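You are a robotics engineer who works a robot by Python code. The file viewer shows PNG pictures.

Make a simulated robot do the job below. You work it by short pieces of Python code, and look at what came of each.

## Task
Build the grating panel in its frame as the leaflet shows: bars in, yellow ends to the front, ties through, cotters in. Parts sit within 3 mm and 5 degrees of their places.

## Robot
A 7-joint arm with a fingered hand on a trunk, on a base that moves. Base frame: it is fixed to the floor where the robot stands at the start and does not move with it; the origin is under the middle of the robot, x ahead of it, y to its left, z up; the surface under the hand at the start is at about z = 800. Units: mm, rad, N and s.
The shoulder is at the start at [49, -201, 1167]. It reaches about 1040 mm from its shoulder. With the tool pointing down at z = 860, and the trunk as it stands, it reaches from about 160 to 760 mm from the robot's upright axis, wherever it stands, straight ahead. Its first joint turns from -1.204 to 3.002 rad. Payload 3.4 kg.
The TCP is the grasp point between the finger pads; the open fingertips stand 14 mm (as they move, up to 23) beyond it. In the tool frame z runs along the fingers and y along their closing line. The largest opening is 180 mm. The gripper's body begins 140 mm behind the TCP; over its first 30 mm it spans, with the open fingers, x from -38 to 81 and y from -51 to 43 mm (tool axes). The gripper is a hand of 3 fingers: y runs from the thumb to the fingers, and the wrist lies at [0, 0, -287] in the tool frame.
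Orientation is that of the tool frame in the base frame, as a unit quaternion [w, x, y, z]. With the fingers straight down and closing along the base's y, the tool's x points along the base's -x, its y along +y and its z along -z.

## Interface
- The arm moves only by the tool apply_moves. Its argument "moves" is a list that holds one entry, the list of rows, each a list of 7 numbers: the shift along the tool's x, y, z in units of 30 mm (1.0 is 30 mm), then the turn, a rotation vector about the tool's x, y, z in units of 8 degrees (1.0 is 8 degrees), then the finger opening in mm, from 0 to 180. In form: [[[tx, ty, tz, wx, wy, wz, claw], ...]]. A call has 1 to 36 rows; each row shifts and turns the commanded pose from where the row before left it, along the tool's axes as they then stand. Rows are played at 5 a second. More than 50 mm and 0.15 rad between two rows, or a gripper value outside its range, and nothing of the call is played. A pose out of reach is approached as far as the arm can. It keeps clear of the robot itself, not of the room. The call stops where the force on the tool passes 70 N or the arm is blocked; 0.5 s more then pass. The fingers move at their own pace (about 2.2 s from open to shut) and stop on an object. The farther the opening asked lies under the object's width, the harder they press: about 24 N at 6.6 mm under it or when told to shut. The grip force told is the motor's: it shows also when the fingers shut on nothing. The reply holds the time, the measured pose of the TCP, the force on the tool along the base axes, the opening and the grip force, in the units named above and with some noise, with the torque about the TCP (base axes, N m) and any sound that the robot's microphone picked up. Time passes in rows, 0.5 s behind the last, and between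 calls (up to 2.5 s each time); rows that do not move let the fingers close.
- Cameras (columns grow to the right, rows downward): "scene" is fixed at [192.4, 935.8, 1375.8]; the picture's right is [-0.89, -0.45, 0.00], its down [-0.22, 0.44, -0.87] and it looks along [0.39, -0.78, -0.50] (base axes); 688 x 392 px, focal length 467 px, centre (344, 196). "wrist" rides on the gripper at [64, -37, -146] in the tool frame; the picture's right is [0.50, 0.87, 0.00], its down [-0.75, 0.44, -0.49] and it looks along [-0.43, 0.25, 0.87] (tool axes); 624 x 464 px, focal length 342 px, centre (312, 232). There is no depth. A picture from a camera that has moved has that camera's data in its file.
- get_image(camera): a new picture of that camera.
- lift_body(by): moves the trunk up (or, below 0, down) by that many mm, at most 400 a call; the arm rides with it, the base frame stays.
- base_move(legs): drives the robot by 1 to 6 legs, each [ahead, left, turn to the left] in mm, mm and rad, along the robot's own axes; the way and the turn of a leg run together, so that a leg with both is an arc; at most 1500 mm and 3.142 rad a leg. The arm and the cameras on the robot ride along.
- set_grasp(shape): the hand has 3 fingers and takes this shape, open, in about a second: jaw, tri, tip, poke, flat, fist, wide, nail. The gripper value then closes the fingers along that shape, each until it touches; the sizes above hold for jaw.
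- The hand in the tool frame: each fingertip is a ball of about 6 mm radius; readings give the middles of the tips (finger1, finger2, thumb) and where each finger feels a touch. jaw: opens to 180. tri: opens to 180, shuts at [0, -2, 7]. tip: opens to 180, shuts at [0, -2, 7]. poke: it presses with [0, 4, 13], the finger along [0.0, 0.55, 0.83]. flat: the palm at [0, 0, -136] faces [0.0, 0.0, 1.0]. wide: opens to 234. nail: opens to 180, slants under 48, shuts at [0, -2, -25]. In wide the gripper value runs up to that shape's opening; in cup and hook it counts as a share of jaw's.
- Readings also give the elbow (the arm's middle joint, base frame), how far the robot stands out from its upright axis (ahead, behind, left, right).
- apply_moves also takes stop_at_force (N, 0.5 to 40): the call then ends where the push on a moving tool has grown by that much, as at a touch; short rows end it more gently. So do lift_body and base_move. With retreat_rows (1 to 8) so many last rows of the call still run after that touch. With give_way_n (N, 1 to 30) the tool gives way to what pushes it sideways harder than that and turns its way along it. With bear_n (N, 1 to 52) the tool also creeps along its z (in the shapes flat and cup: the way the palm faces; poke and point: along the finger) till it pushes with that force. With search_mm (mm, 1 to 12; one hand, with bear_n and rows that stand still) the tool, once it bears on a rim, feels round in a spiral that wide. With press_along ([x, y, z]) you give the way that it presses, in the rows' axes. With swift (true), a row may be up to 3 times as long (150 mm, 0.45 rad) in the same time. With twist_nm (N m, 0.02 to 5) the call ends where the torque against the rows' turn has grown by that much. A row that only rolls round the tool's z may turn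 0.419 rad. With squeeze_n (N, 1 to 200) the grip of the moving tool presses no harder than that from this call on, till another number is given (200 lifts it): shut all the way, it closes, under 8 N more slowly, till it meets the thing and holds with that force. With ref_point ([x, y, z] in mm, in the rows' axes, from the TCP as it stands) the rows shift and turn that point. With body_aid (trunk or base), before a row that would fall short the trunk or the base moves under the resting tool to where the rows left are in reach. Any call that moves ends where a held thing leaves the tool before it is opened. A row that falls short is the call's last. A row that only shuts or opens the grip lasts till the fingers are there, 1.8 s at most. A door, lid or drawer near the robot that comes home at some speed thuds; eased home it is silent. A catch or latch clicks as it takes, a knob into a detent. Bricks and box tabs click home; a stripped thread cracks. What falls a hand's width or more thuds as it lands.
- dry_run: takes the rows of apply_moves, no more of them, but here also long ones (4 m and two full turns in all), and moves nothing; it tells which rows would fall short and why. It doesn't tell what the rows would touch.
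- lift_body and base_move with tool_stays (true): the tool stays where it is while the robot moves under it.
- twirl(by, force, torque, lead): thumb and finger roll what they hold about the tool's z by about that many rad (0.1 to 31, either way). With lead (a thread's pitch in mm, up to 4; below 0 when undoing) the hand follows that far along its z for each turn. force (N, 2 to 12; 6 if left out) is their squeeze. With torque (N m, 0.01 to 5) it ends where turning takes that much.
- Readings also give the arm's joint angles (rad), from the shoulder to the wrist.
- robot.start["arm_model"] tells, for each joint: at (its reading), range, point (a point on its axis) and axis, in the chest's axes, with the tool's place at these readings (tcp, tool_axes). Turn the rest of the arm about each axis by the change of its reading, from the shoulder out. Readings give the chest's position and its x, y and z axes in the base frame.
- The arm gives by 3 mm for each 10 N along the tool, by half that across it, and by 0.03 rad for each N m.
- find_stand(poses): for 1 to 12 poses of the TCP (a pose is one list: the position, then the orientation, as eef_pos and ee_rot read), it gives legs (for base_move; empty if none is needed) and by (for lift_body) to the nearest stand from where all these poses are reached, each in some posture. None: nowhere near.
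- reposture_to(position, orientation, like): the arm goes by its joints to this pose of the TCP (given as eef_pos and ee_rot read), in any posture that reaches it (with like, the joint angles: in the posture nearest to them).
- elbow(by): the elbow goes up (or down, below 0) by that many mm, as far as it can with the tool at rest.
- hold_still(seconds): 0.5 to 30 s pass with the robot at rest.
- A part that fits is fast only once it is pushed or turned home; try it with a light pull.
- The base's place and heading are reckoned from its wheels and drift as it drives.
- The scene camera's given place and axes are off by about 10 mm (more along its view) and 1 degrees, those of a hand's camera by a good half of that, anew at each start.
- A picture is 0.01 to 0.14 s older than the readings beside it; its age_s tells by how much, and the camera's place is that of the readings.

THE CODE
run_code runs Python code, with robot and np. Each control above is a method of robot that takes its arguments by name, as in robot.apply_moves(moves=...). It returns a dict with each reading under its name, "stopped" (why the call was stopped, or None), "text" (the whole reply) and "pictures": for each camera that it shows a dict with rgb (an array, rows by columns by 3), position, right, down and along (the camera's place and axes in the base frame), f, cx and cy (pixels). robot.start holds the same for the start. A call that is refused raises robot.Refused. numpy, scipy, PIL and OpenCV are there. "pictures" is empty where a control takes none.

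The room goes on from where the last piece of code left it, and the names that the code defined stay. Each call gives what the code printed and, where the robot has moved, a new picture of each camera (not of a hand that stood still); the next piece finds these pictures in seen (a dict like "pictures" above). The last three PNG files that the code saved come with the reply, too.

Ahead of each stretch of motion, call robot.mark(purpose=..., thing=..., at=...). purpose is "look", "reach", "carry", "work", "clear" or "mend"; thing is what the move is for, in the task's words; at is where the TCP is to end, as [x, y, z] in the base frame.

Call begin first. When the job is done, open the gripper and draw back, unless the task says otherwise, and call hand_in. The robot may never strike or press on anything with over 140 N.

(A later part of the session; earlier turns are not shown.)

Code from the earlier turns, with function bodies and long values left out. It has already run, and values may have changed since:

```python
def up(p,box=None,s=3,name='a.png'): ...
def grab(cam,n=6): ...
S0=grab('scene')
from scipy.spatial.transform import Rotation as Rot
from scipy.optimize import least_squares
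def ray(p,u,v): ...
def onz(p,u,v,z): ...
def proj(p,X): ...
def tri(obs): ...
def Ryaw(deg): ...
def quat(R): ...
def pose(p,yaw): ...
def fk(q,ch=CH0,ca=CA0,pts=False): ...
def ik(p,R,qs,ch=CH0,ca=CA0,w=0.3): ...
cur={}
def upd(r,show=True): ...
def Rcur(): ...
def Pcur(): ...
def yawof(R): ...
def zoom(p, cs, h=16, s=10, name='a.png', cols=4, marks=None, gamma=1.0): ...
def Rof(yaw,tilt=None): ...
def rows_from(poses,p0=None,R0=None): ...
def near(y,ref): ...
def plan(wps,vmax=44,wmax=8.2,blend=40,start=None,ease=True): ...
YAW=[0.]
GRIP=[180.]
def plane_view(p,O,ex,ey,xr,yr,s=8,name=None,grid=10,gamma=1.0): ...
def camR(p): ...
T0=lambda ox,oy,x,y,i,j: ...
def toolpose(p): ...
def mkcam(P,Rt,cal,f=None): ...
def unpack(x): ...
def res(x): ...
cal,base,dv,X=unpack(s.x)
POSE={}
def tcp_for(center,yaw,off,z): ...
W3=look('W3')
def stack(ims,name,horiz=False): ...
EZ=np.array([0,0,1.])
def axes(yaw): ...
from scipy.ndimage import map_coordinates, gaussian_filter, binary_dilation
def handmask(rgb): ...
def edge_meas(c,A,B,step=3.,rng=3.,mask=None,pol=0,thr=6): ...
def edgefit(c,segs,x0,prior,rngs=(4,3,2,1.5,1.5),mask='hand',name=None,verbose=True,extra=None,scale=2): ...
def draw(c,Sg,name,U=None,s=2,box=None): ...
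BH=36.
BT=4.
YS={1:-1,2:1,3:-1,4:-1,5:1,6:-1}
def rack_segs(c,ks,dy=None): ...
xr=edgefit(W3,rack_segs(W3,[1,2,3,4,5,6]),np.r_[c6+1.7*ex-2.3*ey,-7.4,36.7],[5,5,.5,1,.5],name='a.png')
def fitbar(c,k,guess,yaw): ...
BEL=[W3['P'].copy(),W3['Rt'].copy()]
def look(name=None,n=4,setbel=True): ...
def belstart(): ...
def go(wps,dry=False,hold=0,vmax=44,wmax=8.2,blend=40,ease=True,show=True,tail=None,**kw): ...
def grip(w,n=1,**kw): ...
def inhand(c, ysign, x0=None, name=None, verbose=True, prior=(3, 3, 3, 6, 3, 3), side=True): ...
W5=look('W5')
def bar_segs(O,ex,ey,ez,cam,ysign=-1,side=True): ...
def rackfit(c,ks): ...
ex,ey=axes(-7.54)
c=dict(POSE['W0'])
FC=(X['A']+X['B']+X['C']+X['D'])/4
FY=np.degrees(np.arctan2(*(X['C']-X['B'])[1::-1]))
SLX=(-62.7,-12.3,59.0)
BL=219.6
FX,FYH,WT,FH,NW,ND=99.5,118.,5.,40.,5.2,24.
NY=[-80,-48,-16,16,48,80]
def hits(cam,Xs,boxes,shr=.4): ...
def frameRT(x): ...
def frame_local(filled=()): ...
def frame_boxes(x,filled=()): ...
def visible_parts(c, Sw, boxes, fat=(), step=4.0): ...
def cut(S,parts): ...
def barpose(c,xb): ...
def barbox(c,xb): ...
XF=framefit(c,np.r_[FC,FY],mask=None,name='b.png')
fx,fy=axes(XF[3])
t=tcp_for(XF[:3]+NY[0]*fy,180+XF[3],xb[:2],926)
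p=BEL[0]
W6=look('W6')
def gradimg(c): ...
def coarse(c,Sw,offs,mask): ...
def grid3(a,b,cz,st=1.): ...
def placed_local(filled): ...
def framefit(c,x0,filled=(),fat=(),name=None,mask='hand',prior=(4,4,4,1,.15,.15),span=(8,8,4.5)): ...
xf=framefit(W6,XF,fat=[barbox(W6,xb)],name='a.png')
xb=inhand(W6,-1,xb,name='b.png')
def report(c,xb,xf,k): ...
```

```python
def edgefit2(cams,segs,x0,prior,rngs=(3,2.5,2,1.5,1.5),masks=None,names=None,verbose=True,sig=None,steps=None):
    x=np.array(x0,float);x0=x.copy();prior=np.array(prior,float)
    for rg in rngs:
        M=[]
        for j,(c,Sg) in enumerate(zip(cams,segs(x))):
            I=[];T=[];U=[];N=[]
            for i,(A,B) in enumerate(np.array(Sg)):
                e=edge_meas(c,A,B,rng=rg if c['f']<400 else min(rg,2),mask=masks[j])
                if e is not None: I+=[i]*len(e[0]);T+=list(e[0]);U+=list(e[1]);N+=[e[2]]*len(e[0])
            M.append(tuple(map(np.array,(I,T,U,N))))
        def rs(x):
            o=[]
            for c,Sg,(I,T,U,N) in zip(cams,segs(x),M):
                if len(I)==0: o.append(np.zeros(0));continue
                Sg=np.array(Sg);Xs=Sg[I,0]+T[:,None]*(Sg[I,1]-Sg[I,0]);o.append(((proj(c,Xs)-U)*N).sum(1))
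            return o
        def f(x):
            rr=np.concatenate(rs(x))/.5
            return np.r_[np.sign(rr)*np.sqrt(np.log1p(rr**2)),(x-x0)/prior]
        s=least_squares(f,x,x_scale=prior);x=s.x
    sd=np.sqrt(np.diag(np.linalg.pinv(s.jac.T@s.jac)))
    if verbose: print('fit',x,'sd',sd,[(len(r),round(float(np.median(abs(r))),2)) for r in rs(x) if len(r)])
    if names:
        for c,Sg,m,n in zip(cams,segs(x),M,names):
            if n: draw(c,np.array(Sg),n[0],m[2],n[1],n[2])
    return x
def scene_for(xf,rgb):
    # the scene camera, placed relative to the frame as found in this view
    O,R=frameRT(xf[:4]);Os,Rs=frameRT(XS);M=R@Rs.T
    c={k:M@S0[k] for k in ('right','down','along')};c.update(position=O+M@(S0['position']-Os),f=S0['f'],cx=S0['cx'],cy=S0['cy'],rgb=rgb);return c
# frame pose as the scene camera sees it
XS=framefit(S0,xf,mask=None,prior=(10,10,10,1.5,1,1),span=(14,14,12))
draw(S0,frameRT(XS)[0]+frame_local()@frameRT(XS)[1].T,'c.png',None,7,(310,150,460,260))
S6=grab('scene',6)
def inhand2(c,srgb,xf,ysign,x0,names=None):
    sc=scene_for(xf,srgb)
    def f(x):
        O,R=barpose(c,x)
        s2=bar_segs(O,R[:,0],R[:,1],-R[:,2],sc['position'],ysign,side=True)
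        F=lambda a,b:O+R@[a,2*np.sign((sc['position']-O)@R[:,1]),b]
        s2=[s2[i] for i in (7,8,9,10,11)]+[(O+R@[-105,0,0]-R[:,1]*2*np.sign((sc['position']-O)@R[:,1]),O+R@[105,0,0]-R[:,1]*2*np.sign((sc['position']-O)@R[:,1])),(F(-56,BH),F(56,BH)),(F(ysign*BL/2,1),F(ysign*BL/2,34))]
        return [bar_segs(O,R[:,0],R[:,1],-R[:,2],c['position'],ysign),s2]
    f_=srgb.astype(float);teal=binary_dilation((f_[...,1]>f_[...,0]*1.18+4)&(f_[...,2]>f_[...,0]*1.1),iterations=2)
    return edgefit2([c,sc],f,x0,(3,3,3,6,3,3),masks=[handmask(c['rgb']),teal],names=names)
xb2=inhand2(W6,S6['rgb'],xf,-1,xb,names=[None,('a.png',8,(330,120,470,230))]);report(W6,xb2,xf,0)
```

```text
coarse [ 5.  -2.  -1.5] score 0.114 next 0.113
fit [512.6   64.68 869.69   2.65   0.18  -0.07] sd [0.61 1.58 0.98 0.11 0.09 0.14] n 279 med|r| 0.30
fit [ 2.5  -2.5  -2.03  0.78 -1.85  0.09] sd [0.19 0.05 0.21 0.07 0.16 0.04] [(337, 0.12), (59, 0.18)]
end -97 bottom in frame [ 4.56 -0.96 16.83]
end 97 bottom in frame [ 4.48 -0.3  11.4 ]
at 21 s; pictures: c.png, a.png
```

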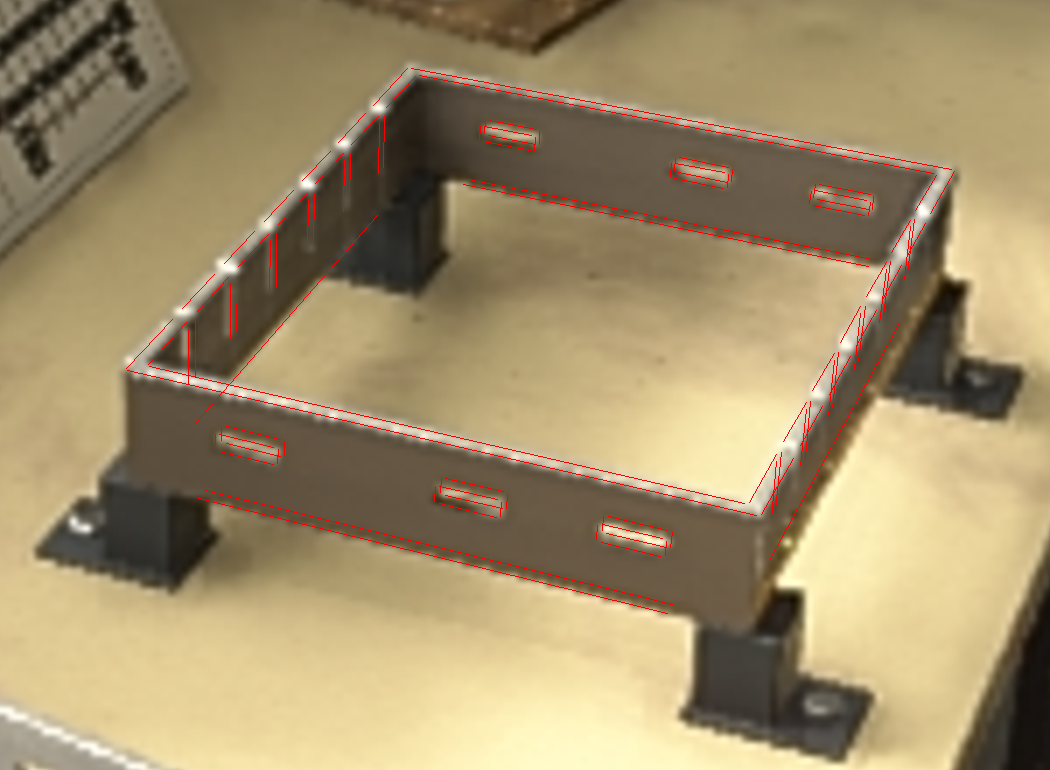

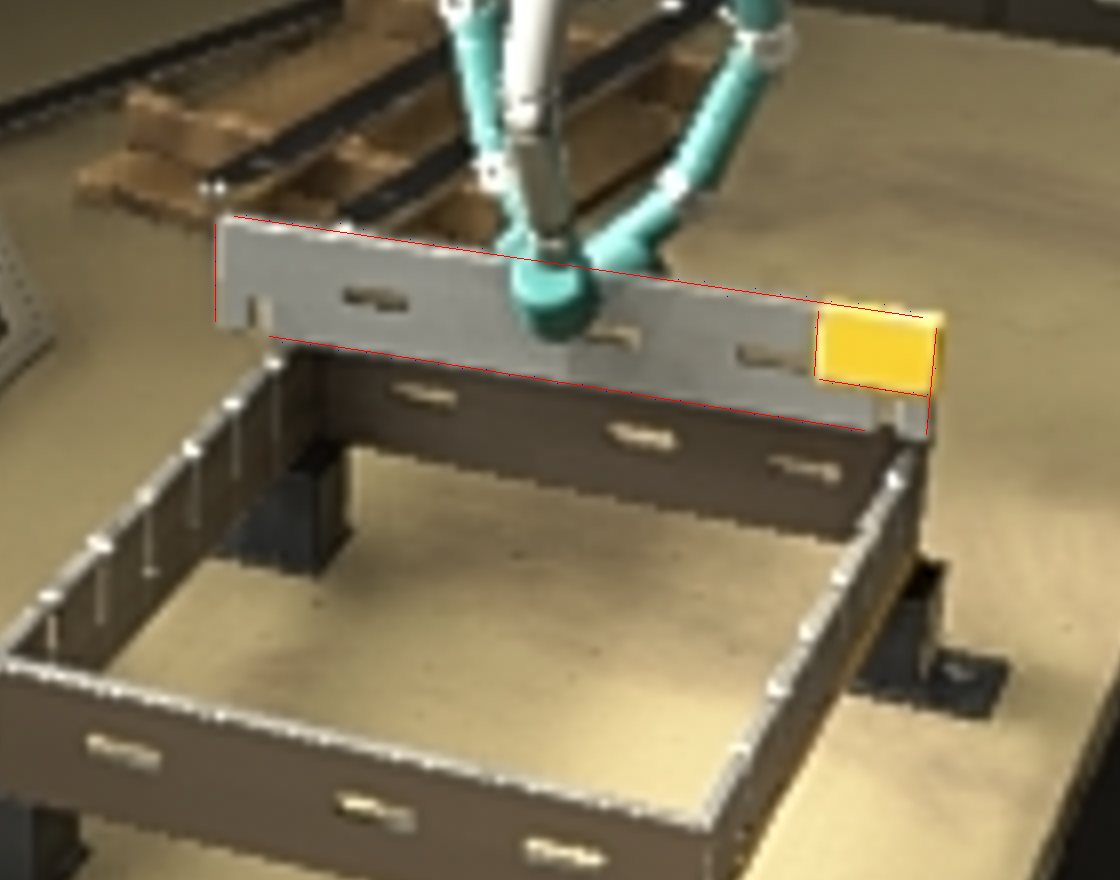

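```python
def inhand2(c,srgb,xf,ysign,x0,names=None,verbose=True):
    sc=scene_for(xf,srgb)
    def f(x):
        O,R=barpose(c,x);O2=O+x[6]*sc['right']+x[7]*sc['down'];sg=np.sign((sc['position']-O)@R[:,1])
        F=lambda a,b,y=2:O2+R@[a,y*sg,b]
        s2=[(F(-105,0,-2),F(105,0,-2)),(F(-90,BH),F(90,BH)),(F(BL/2,1),F(BL/2,34)),(F(-BL/2,1),F(-BL/2,34))]
        return [bar_segs(O,R[:,0],R[:,1],-R[:,2],c['position'],ysign),s2]
    f_=srgb.astype(float);teal=binary_dilation((f_[...,1]>f_[...,0]*1.18+4)&(f_[...,2]>f_[...,0]*1.1),iterations=2)
    return edgefit2([c,sc],f,np.r_[x0[:6],0,0],(3,3,3,6,3,3,4,4),masks=[handmask(c['rgb']),teal],names=names,verbose=verbose)[:6]
xb2=inhand2(W6,S6['rgb'],xf,-1,xb);report(W6,xb2,xf,0)
def place_pose(xb,xf,k,ysign,h,yawref,dx=0,dy=0):
    # tool pose that puts the bar's top h above its seat
    Of,Rf=frameRT(xf)
    Rb=Rf@(np.diag([1.,-1,-1]) if ysign<0 else np.diag([-1.,1,-1]))
    Rt=Rb@Rot.from_rotvec(np.radians(xb[3:6])).as_matrix().T
    P=Of+Rf@[dx,NY[k]+dy,-BH*0+h]-Rt@xb[:3]
    y=near(yawof(Rt),yawref);t=np.degrees(Rot.from_matrix(Rt@Ryaw(y).T).as_rotvec())
    return (P,y,0,t)
a=place_pose(xb2,xf,0,-1,43,182);b=place_pose(xb2,xf,0,-1,26,182);print(a,b)
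r=go([a,b],vmax=6,blend=2,stop_at_force=4,hold=2)
W7=look('W7');S7=grab('scene',6);xb=inhand(W7,-1,xb2);xf7=framefit(W7,xf,fat=[barbox(W7,xb)],span=(3,3,3));xb=inhand2(W7,S7['rgb'],xf7,-1,xb);report(W7,xb,xf7,0)
up(W7,None,2,'a.png');up(S7,(330,130,470,230),8,'b.png')
```

```text
fit [ 1.12 -2.13 -0.44  0.97 -2.06  0.14 -1.29 -1.86] sd [0.16 0.08 0.34 0.08 0.19 0.05 0.46 0.36] [(334, 0.1), (53, 0.15)]
end -97 bottom in frame [ 3.07 -1.15 15.61]
end 97 bottom in frame [ 2.97 -0.64  9.45]
(array([504.93,  -7.64, 917.76]), np.float64(182.40976688793162), 0, array([-0.8 , -1.92, -0.01])) (array([504.88,  -7.62, 900.76]), np.float64(182.40976688793162), 0, array([-0.8 , -1.92, -0.01]))
t 22.8 pos [504.8, -10.4, 899.1] yaw -177.58 tilt [ 1.85 -0.65] F [-0.4, 0.4, -2.5] T [0.04, 0.02, 0.08] w 3.6 gf 24.1 stop None
    mean force: [-0.03, 0.37, -3.05] | fingertips: [[2.3, 3.7, 5.9], [-2.6, 4.0, 4.8], [0.1, -6.5, 6.0]] | touch: [-, -, [0.0, -4.5, 5.7]] | joint angles: [1.569, 1.131, -1.41, 1.929, -1.614, 1.644, -0.829] | joints allow a turn about the tool's z of: [3.84, -2.094]
cam TCP [504.46  -9.76 901.26] yaw -177.47 tilt [ 1.7 -0.5] minus belief [-0.42 -2.14  0.5 ] [0.3  0.22 0.13]
fit [ 1.07 -2.03 -0.13  1.08 -2.22  0.2 ] sd [0.17 0.11 0.45 0.09 0.31 0.07] n 345 med|r| 0.11
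coarse [-1.  -1.   1.5] score 0.097 next 0.078
fit [501.45  73.37 876.35   2.3   -0.08   0.32] sd [0.09 0.06 0.09 0.03 0.05 0.08] n 329 med|r| 0.11
fit [ 1.02 -2.07 -0.31  1.06 -2.07  0.17 -1.17 -1.56] sd [0.15 0.08 0.34 0.08 0.19 0.05 0.52 0.36] [(343, 0.1), (52, 0.17)]
end -97 bottom in frame [  0.49  -0.89 -10.73]
end 97 bottom in frame [  0.49  -0.68 -10.97]
at 23 s; pictures: scene, wrist, a.png, b.png
```

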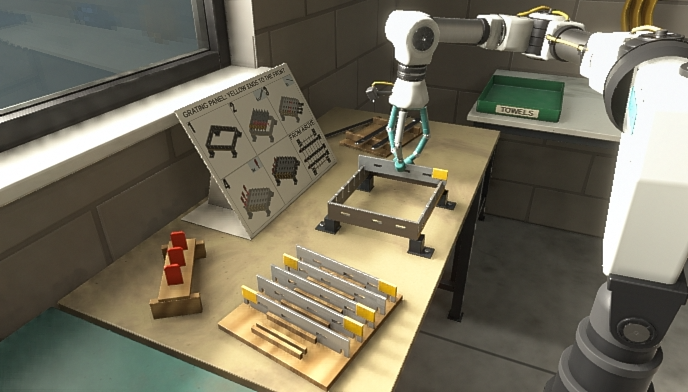

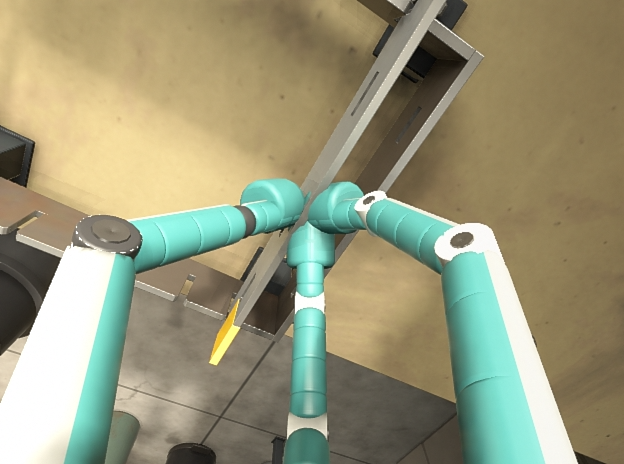

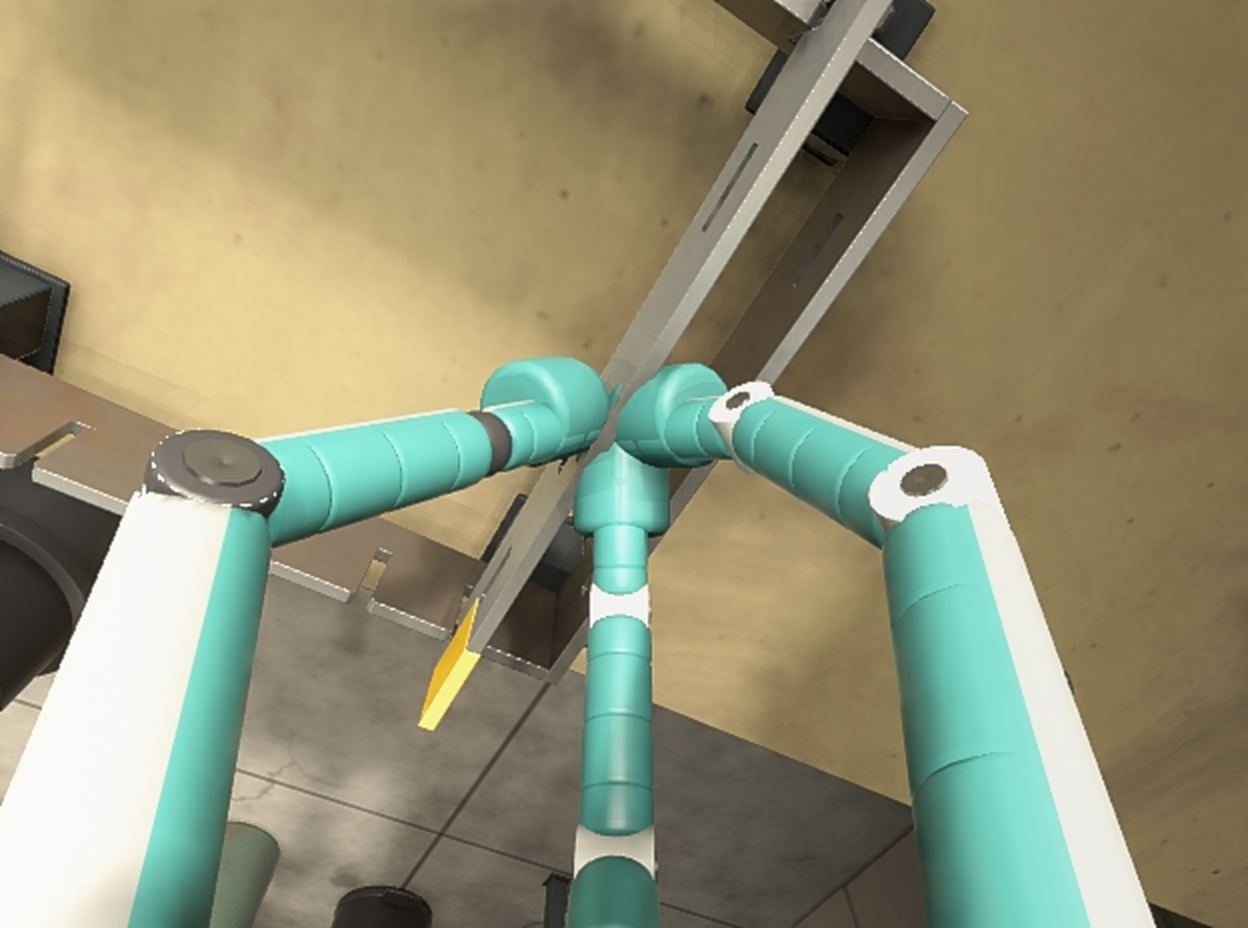

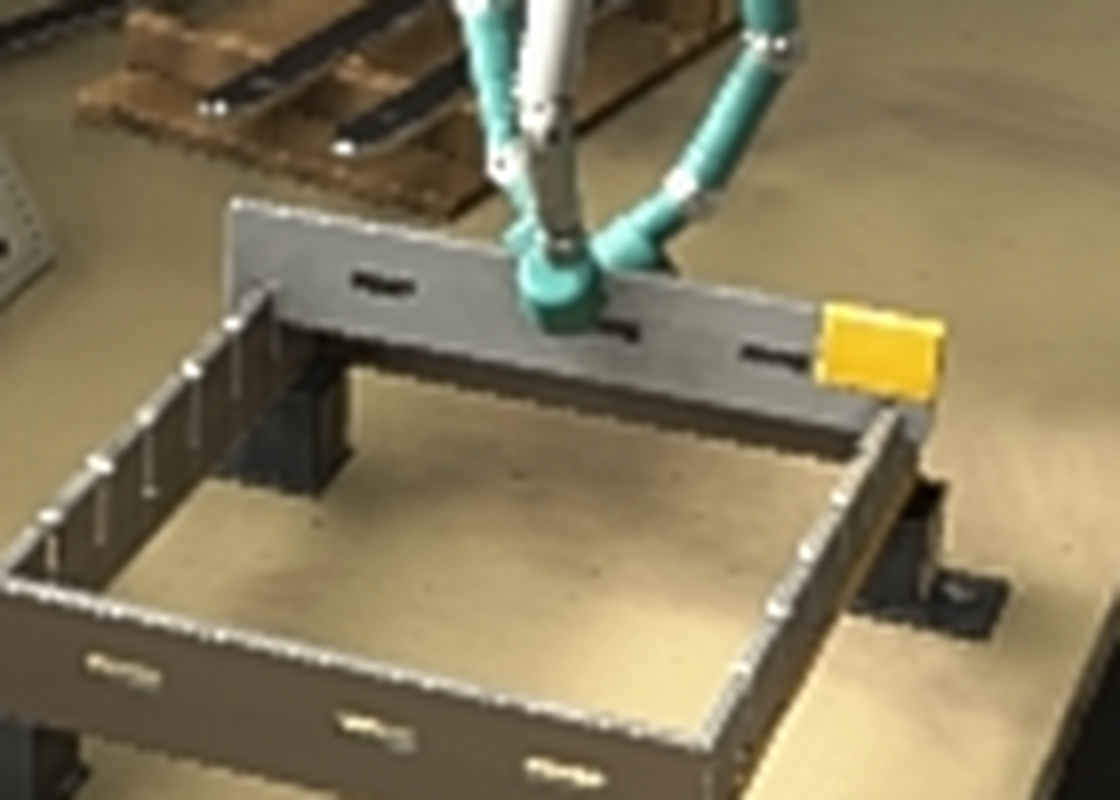

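```python
a=place_pose(xb,xf7,0,-1,24.5,182);b=place_pose(xb,xf7,0,-1,-2.5,182);print(BEL[0],a,b)
r=go([a,b],vmax=5,blend=1,stop_at_force=6)
W8=look('W8');S8=grab('scene',6);xb=inhand(W8,-1,xb);xf8=framefit(W8,xf7,fat=[barbox(W8,xb)],span=(3,3,3));report(W8,xb,xf8,0)
up(W8,None,2,'a.png');up(S8,(330,130,470,230),8,'b.png')
```

```text
[504.46  -9.76 901.26] (array([503.87,  -8.66, 900.64]), np.float64(182.48310503716817), 0, array([-1.05, -1.79, -0.02])) (array([503.72,  -8.69, 873.64]), np.float64(182.48310503716817), 0, array([-1.05, -1.79, -0.02]))
t 24.9 pos [502.9, -9.6, 874.9] yaw -177.46 tilt [ 2.2 -1.1] F [-0.9, -0.6, 1.8] T [0.0, 0.0, -0.01] w 3.6 gf 23.9 stop None
    fingertips: [[2.3, 3.7, 5.9], [-2.6, 4.0, 4.8], [0.1, -6.5, 6.0]] | touch: [-, -, [-0.4, -4.4, 6.0]] | joint angles: [1.527, 1.127, -1.428, 1.941, -1.662, 1.604, -0.815] | joints allow a turn about the tool's z of: [3.84, -2.094]
cam TCP [502.36  -9.56 873.38] yaw -177.48 tilt [ 2.17 -1.17] minus belief [-1.36 -0.87 -0.26] [-0.12 -0.38  0.03]
fit [ 1.2  -1.87 -1.09  1.33 -2.13  0.13] sd [0.15 0.1  0.43 0.09 0.3  0.07] n 338 med|r| 0.13
coarse [-1.  -1.  -1.5] score 0.090 next 0.075
fit [500.42  72.78 874.69   2.4   -0.07   0.02] sd [0.15 0.06 0.08 0.05 0.06 0.09] n 362 med|r| 0.13
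end -97 bottom in frame [ -0.34  -0.32 -36.33]
end 97 bottom in frame [ -0.34  -0.42 -36.29]
at 25 s; pictures: scene, wrist, a.png, b.png
```

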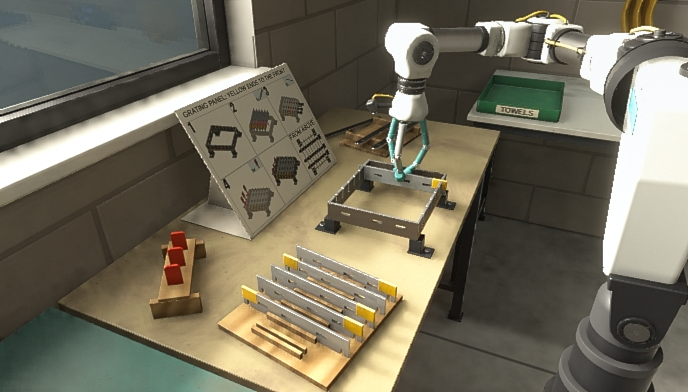

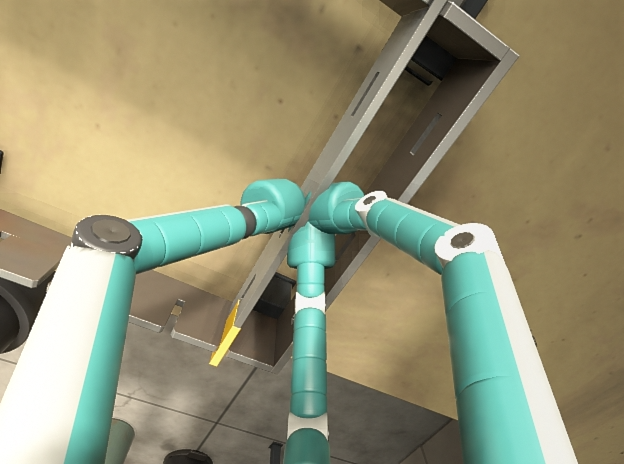

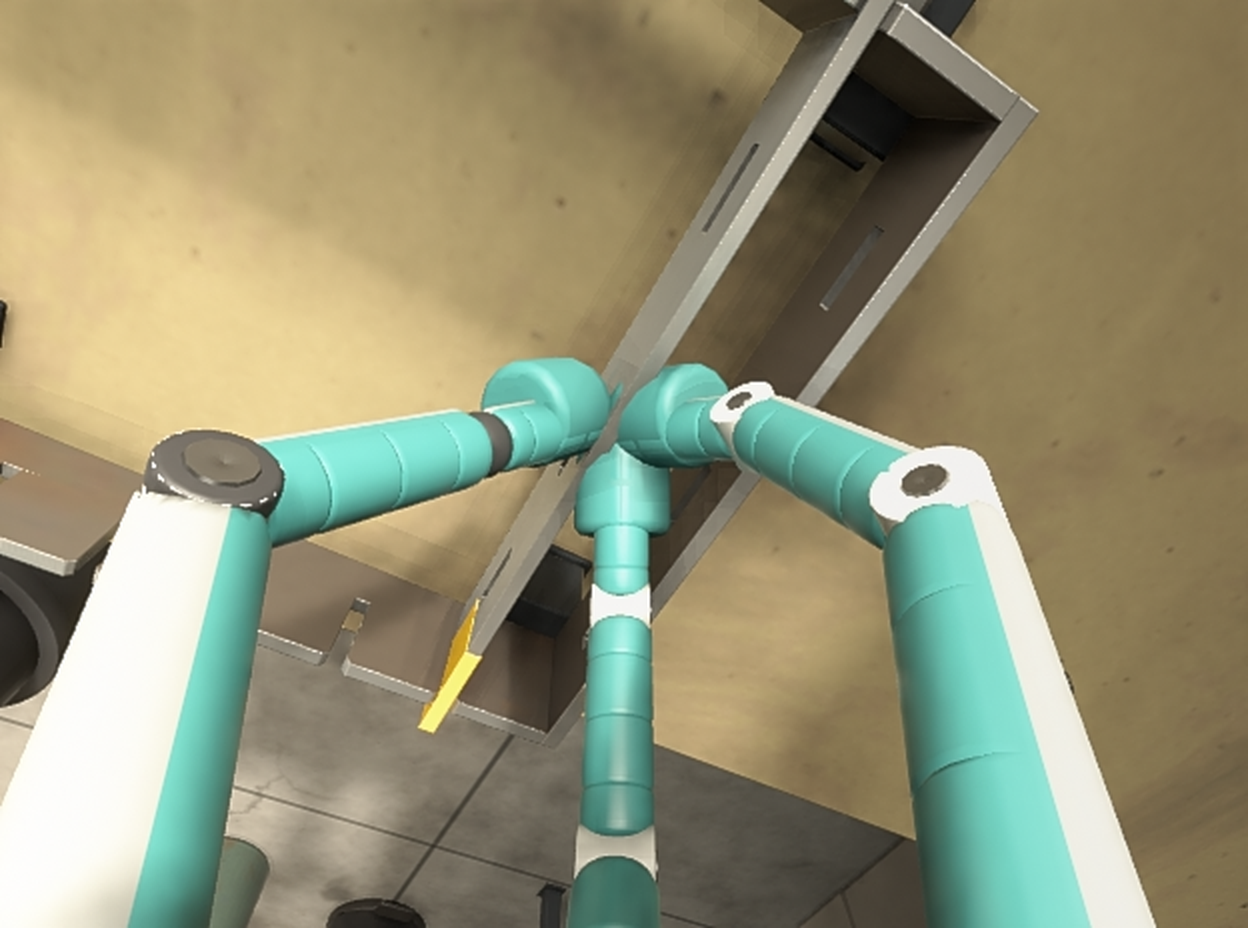

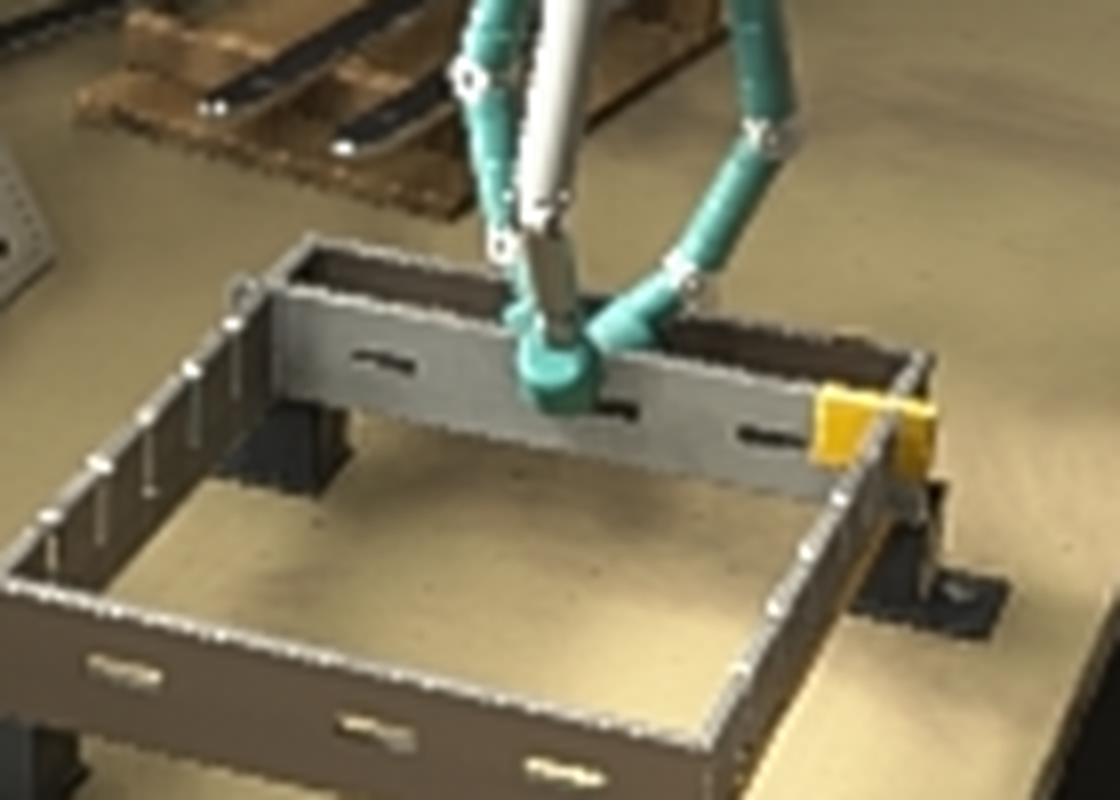

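```python
FILLED=[0];LEFT=[1,2,3,4,5];XF=np.r_[502.3,73.8,875.2,2.33]
XR=np.r_[513.3,512.7,847.8,-7.5]
def barc(k,xr=None):
    xr=XR if xr is None else xr
    return xr[:3]+(k-6)*36.6*axes(xr[3])[1]
def release_go(wps,wopen,**kw):
    poses,end=plan(wps,kw.pop('vmax',44),8.2,kw.pop('blend',40),start=np.r_[belstart()[:4],wopen,belstart()[5:]])
    rows=[[0,0,0,0,0,0,wopen]]+rows_from(poses,BEL[0],BEL[1])
    while rows:
        r=upd(robot.apply_moves(moves=[rows[:36]],**kw));rows=rows[36:]
        if r['stopped']:break
    YAW[0]=end[3];GRIP[0]=end[4]
    if r['stopped']: BEL[0]=Pcur();BEL[1]=Rcur()
    else: BEL[0]=poses[-1][0].copy();BEL[1]=poses[-1][1].copy()
    return r
def rackmeas(c,k):
    def f(x,ks):
        ex,ey=axes(x[3]);S=[]
        for j in ks: S+=bar_segs(barc(j,x),ex,ey,EZ,c['position'],YS[j],side=False)
        return S
    m=handmask(c['rgb'])
    o,s1,s2=coarse(c,np.array(f(XR,LEFT)),grid3(7,7,3),m);print('coarse',o,round(s1,3),round(s2,3))
    x=edgefit(c,lambda x:f(x,LEFT),XR+np.r_[o,0],[3,3,3,1],rngs=(3,2,1.5,1.5),mask=m)
    def g(y):
        ex,ey=axes(y[3]);return bar_segs(y[:3],ex,ey,EZ,c['position'],YS[k],side=False)
    y=edgefit(c,g,np.r_[barc(k,x),x[3]],[.5,1,.02,.5],rngs=(2,1.5),mask=m,name='a.png')
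    return y
def to_bar(k,yaw,thing):
    t=tcp_for(barc(k),yaw,(0,-3),890);p=BEL[0].copy();y0=belstart()[3];tl=belstart()[5:]
    robot.mark(purpose='reach',thing=thing,at=[float(t[0]),float(t[1]),849])
    r=release_go([((p[0],p[1],925),y0,22,tl),((t[0],t[1]-60,925),yaw,24),(t,yaw,24)],18,blend=[25,50])
    c=look('h%d'%k);return c,rackmeas(c,k)
c,y=to_bar(5,172.5,'second bar')
```

```text
t 30.7 pos [510.0, 474.7, 886.7] yaw 172.43 tilt [ 0.11 -0.12] F [-0.1, 0.1, 0.7] T [-0.01, 0.0, 0.03] w 22.4 gf 0.1 stop None
    fingertips: [[15.1, 9.0, 6.4], [-15.9, 8.9, 6.4], [0.0, -17.8, 8.2]] | joint angles: [1.592, -0.091, -1.473, 1.257, -1.672, 1.651, -0.103] | joints allow a turn about the tool's z of: [3.142, -2.793]
cam TCP [509.45 474.71 887.67] yaw 172.38 tilt [ 0.07 -0.13] minus belief [ 1.32  1.27 -2.33] [-0.13 -0.07 -0.12]
coarse [1. 0. 0.] 0.11 0.103
fit [513.68 512.75 847.68  -7.46] sd [0.07 0.03 0.05 0.01] n 833 med|r| 0.21
fit [508.88 476.42 847.68  -7.45] sd [0.14 0.03 0.02 0.02] n 222 med|r| 0.13
at 31 s; pictures: scene, wrist, a.png
```

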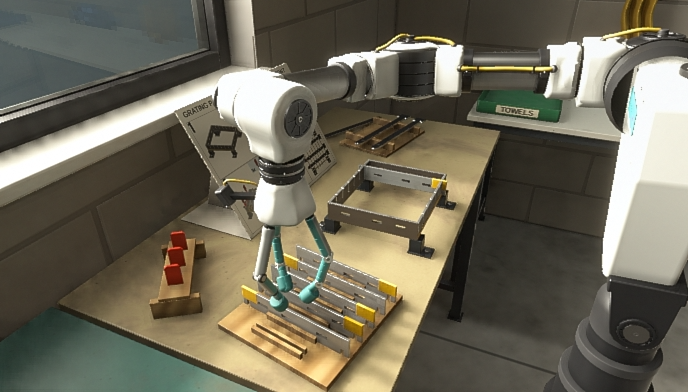

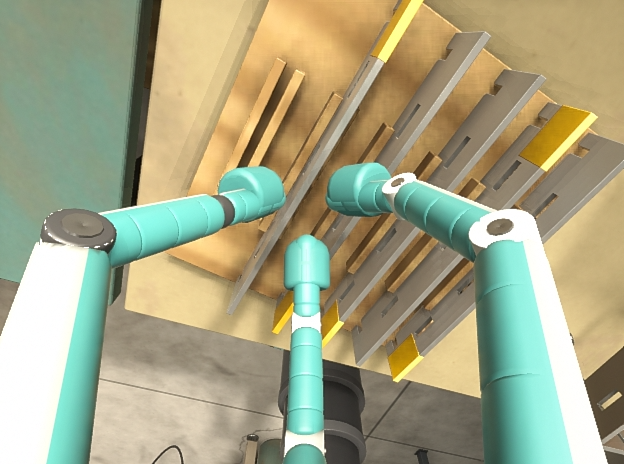

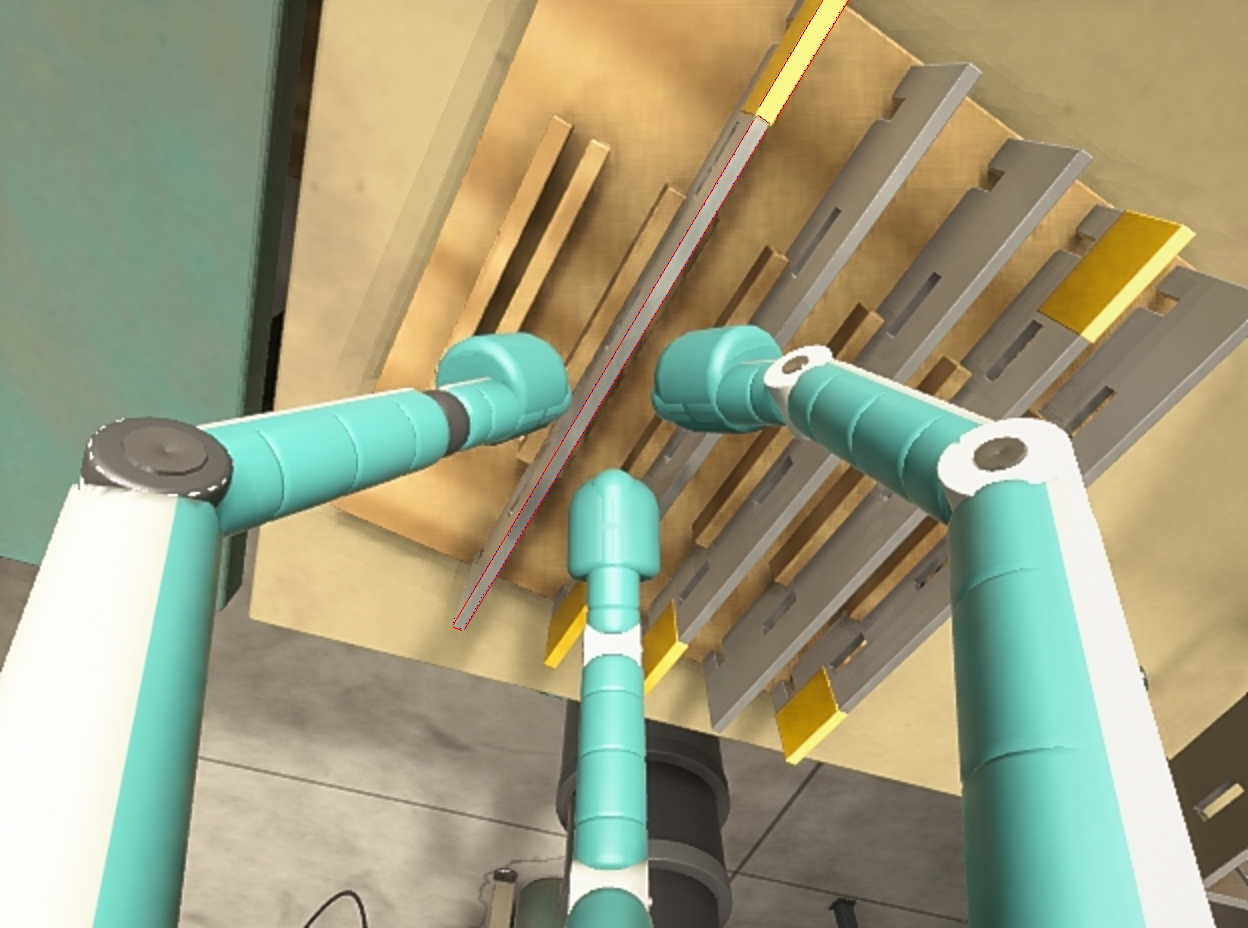

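```python
def take(k,y,yawref,ysign,ox=-.5):
    yaw=near(y[3],yawref) if abs(near(y[3],yawref)-yawref)<45 else near(y[3]+180,yawref)
    t=tcp_for(y[:3],yaw,(ox,-2.5),y[2]+1.2)
    r=go([((t[0],t[1],t[2]+22),yaw,24),(t,yaw,24)],blend=8,vmax=16,tail=[[0,0,0,0,0,0,24],[0,0,0,0,0,0,0],[0,0,0,0,0,0,0]])
    c=look('g%d'%k,setbel=False);xb=inhand(c,ysign,[0,-2,0,0,0,0]);LEFT.remove(k)
    return c,xb
def carry(slot,xb,ysign,yaw1,thing):
    p=BEL[0].copy();y0=belstart()[3];fx,fy=axes(XF[3])
    t=tcp_for(XF[:3]+NY[slot]*fy,yaw1,xb[:2],925)
    robot.mark(purpose='carry',thing=thing,at=[float(t[0]),float(t[1]),875])
    r=go([((p[0],p[1],942),y0,0),((t[0],t[1]+25,942),yaw1,0),(t,yaw1,0)],vmax=42,blend=[35,20],hold=1)
    c=look('c%d'%slot);S=grab('scene',5);xb=inhand(c,ysign,xb)
    xf=framefit(c,XF,FILLED,fat=[barbox(c,xb)],name='a.png');xb=inhand2(c,S['rgb'],xf,ysign,xb,names=[('b.png',2,None),None]);report(c,xb,xf,slot)
    return c,xb,xf
c,xb=take(5,y,172.5,1)
if 2<cur['gripper_width']<6 and abs(xb[0])<3:
    c,xb,xf=carry(1,xb,1,2.35,'second bar')
```

```text
t 33.5 pos [508.2, 473.9, 849.2] yaw 172.43 tilt [-0.32  0.37] F [-0.1, -0.3, 0.3] T [-0.02, -0.01, 0.03] w 4.4 gf 24.3 stop None
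    mean force: [0.03, 0.11, -0.07] | fingertips: [[2.5, 3.4, 5.9], [-3.5, 2.6, 5.3], [0.5, -7.6, 6.0]] | touch: [-, -, [0.3, -4.3, 5.5]] | joint angles: [1.539, -0.08, -1.51, 1.26, -1.705, 1.597, -0.11] | joints allow a turn about the tool's z of: [3.142, -2.793]
cam TCP [508.54 473.97 849.23] yaw 172.34 tilt [-0.24  0.31] minus belief [-0.52  0.09  0.35] [ 0.31  0.24 -0.21]
fit [-0.57 -2.59  0.68  0.47  0.39  0.02] sd [0.1  0.11 0.46 0.09 0.26 0.06] n 361 med|r| 0.15
t 39.7 pos [504.2, 27.1, 924.5] yaw 2.29 tilt [-0.23  0.22] F [0.3, 0.1, -3.1] T [-0.02, 0.03, 0.01] w 4.5 gf 23.9 stop None
    fingertips: [[2.1, 4.3, 5.8], [-2.9, 3.1, 4.4], [0.5, -7.6, 6.0]] | touch: [-, -, [-0.2, -3.9, 5.7]] | joint angles: [1.635, 1.038, -1.405, 1.906, -1.539, 1.71, 2.393] | joints allow a turn about the tool's z of: [0.524, -5.236]
cam TCP [505.05  26.85 925.11] yaw 2.37 tilt [-0.26  0.13] minus belief [ 1.47 -1.56  0.11] [0.13 0.26 0.02]
fit [-0.58 -2.37  0.32  0.91  0.11  0.34] sd [0.11 0.1  0.43 0.09 0.25 0.06] n 374 med|r| 0.16
coarse [ 0. -1.  0.] score 0.099 next 0.082
fit [502.24  72.24 875.42   2.46   0.07   0.3 ] sd [0.03 0.03 0.05 0.02 0.03 0.03] n 730 med|r| 0.17
fit [-0.62 -2.42  0.07  0.87  0.26  0.31 -0.48 -1.71] sd [0.09 0.08 0.32 0.08 0.15 0.04 0.43 0.37] [(378, 0.17), (53, 0.2)]
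end -97 bottom in frame [ 1.07  0.33 14.06]
end 97 bottom in frame [ 1.07 -1.01 13.31]
at 40 s; pictures: scene, wrist, a.png, b.png
```

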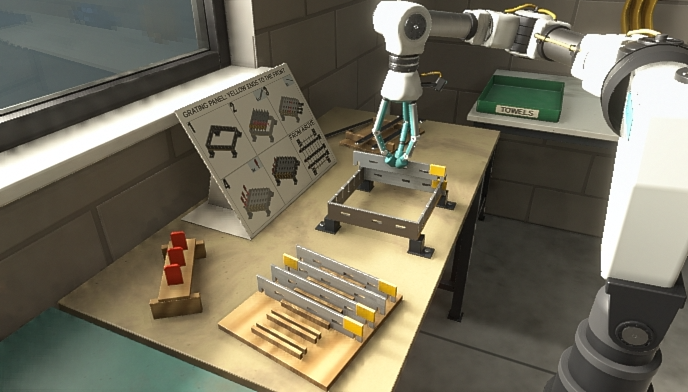

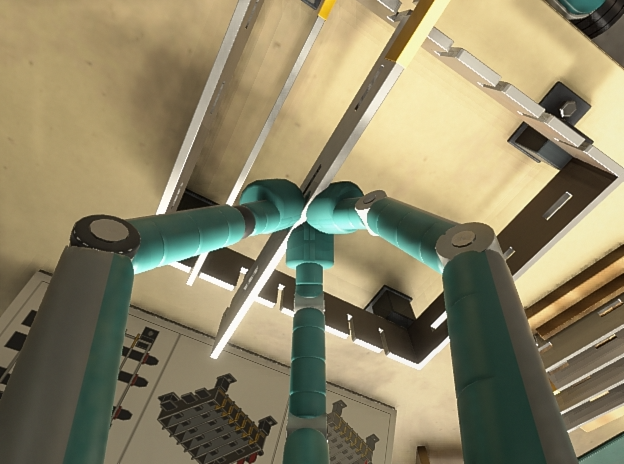

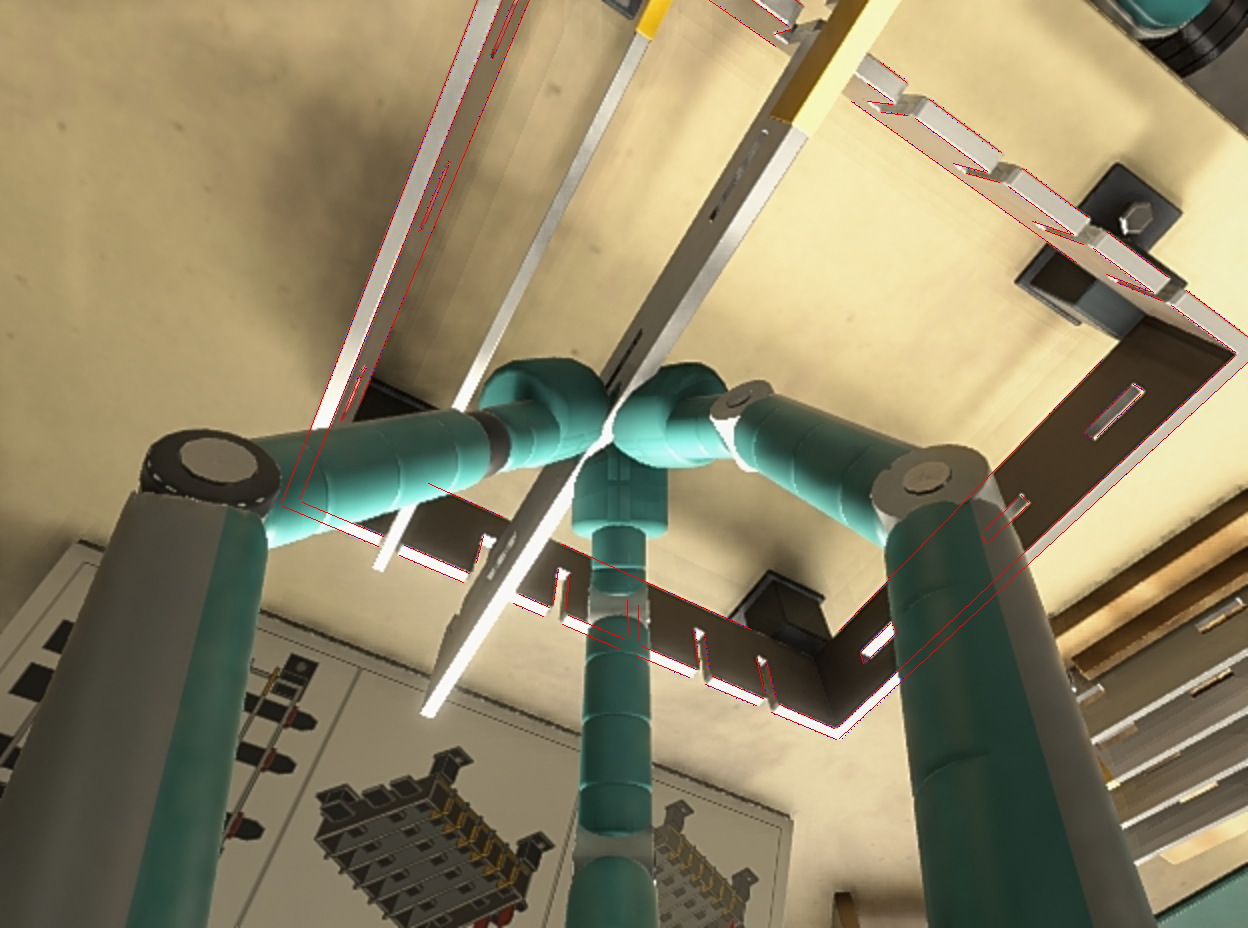

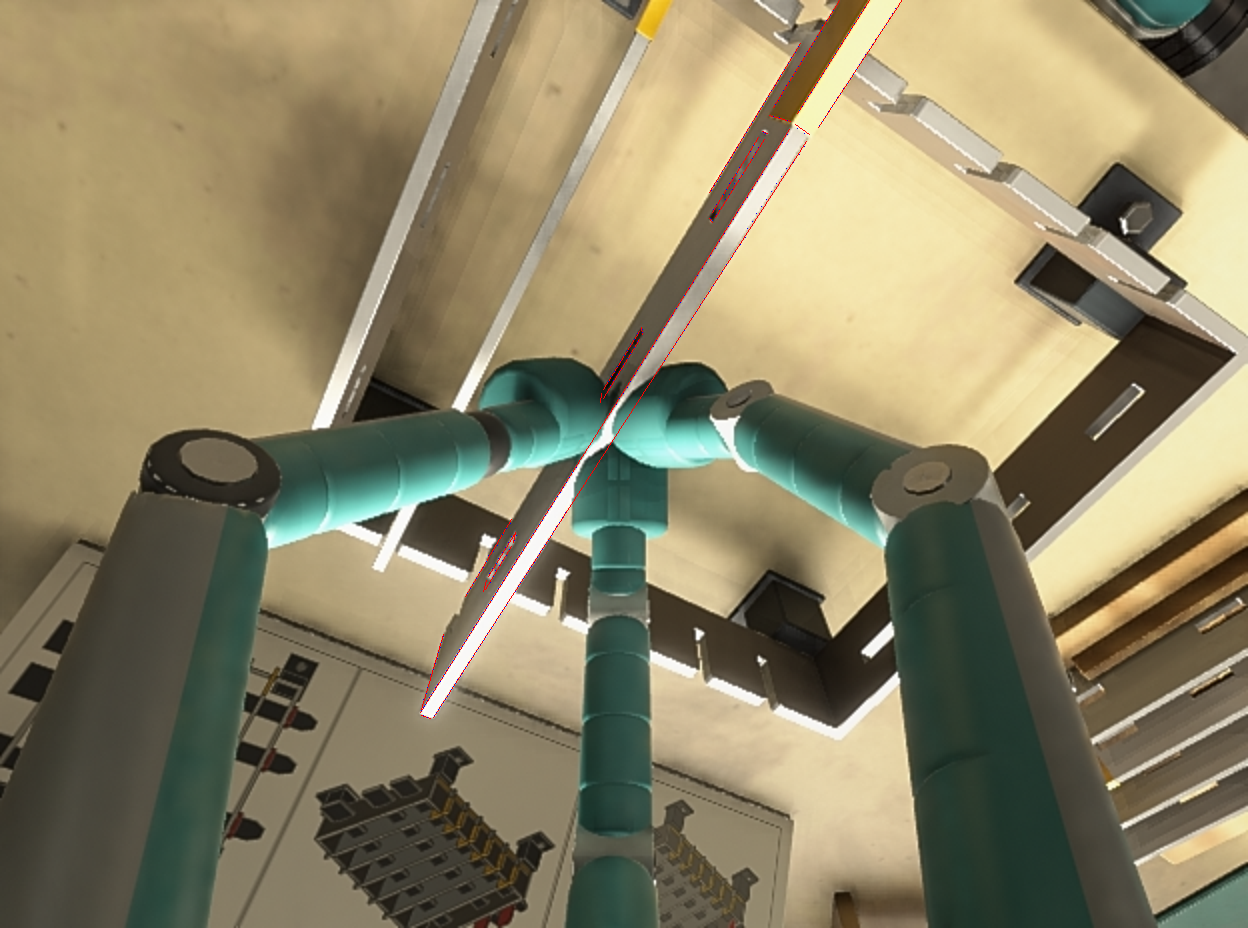

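```python
def seat(slot,xb,xf,ysign):
    yr=belstart()[3]
    a=place_pose(xb,xf,slot,ysign,40,yr);b=place_pose(xb,xf,slot,ysign,-2.5,yr)
    r=go([a,b],vmax=5,blend=2,stop_at_force=6)
    c=look('s%d'%slot);xb=inhand(c,ysign,xb);xf=framefit(c,xf,FILLED,fat=[barbox(c,xb)],span=(3,3,3));report(c,xb,xf,slot)
    O,R=barpose(c,xb);Of,Rf=frameRT(xf);z=[(Rf.T@(O+R@[e,0,0]-Of))[2] for e in (-97,97)]
    return max(abs(np.array(z)))<1.8,xb,xf
ok,xb,xf=seat(1,xb,xf,1);print(ok)
up(grab('scene',5),(320,130,470,240),8,'b.png')
```

```text
t 42.6 pos [502.8, 26.3, 877.0] yaw 2.75 tilt [-0.14  0.91] F [-0.8, -2.4, 3.1] T [-0.03, 0.04, 0.02] w 5.2 gf 24.1 stop None
    fingertips: [[1.2, 2.4, 6.0], [-1.6, 2.8, 4.2], [0.5, -7.6, 6.0]] | touch: [-, -, [-0.3, -3.8, 6.8]] | joint angles: [1.588, 1.059, -1.468, 1.923, -1.592, 1.606, 2.377] | joints allow a turn about the tool's z of: [0.524, -5.236]
cam TCP [502.48  27.9  875.82] yaw 2.83 tilt [-0.08  0.85] minus belief [-1.08  1.22  2.86] [-0.1   0.01  0.07]
fit [-0.49 -2.38  0.78  1.12 -0.26  0.51] sd [0.12 0.1  0.43 0.09 0.26 0.06] n 365 med|r| 0.15
coarse [-1.   1.   1.5] score 0.097 next 0.078
fit [501.06  73.22 876.47   2.42   0.05   0.28] sd [0.02 0.02 0.03 0.02 0.02 0.02] n 796 med|r| 0.17
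end -97 bottom in frame [  0.34   0.25 -38.25]
end 97 bottom in frame [  0.33  -0.08 -36.57]
False
at 43 s; pictures: scene, wrist, b.png
```

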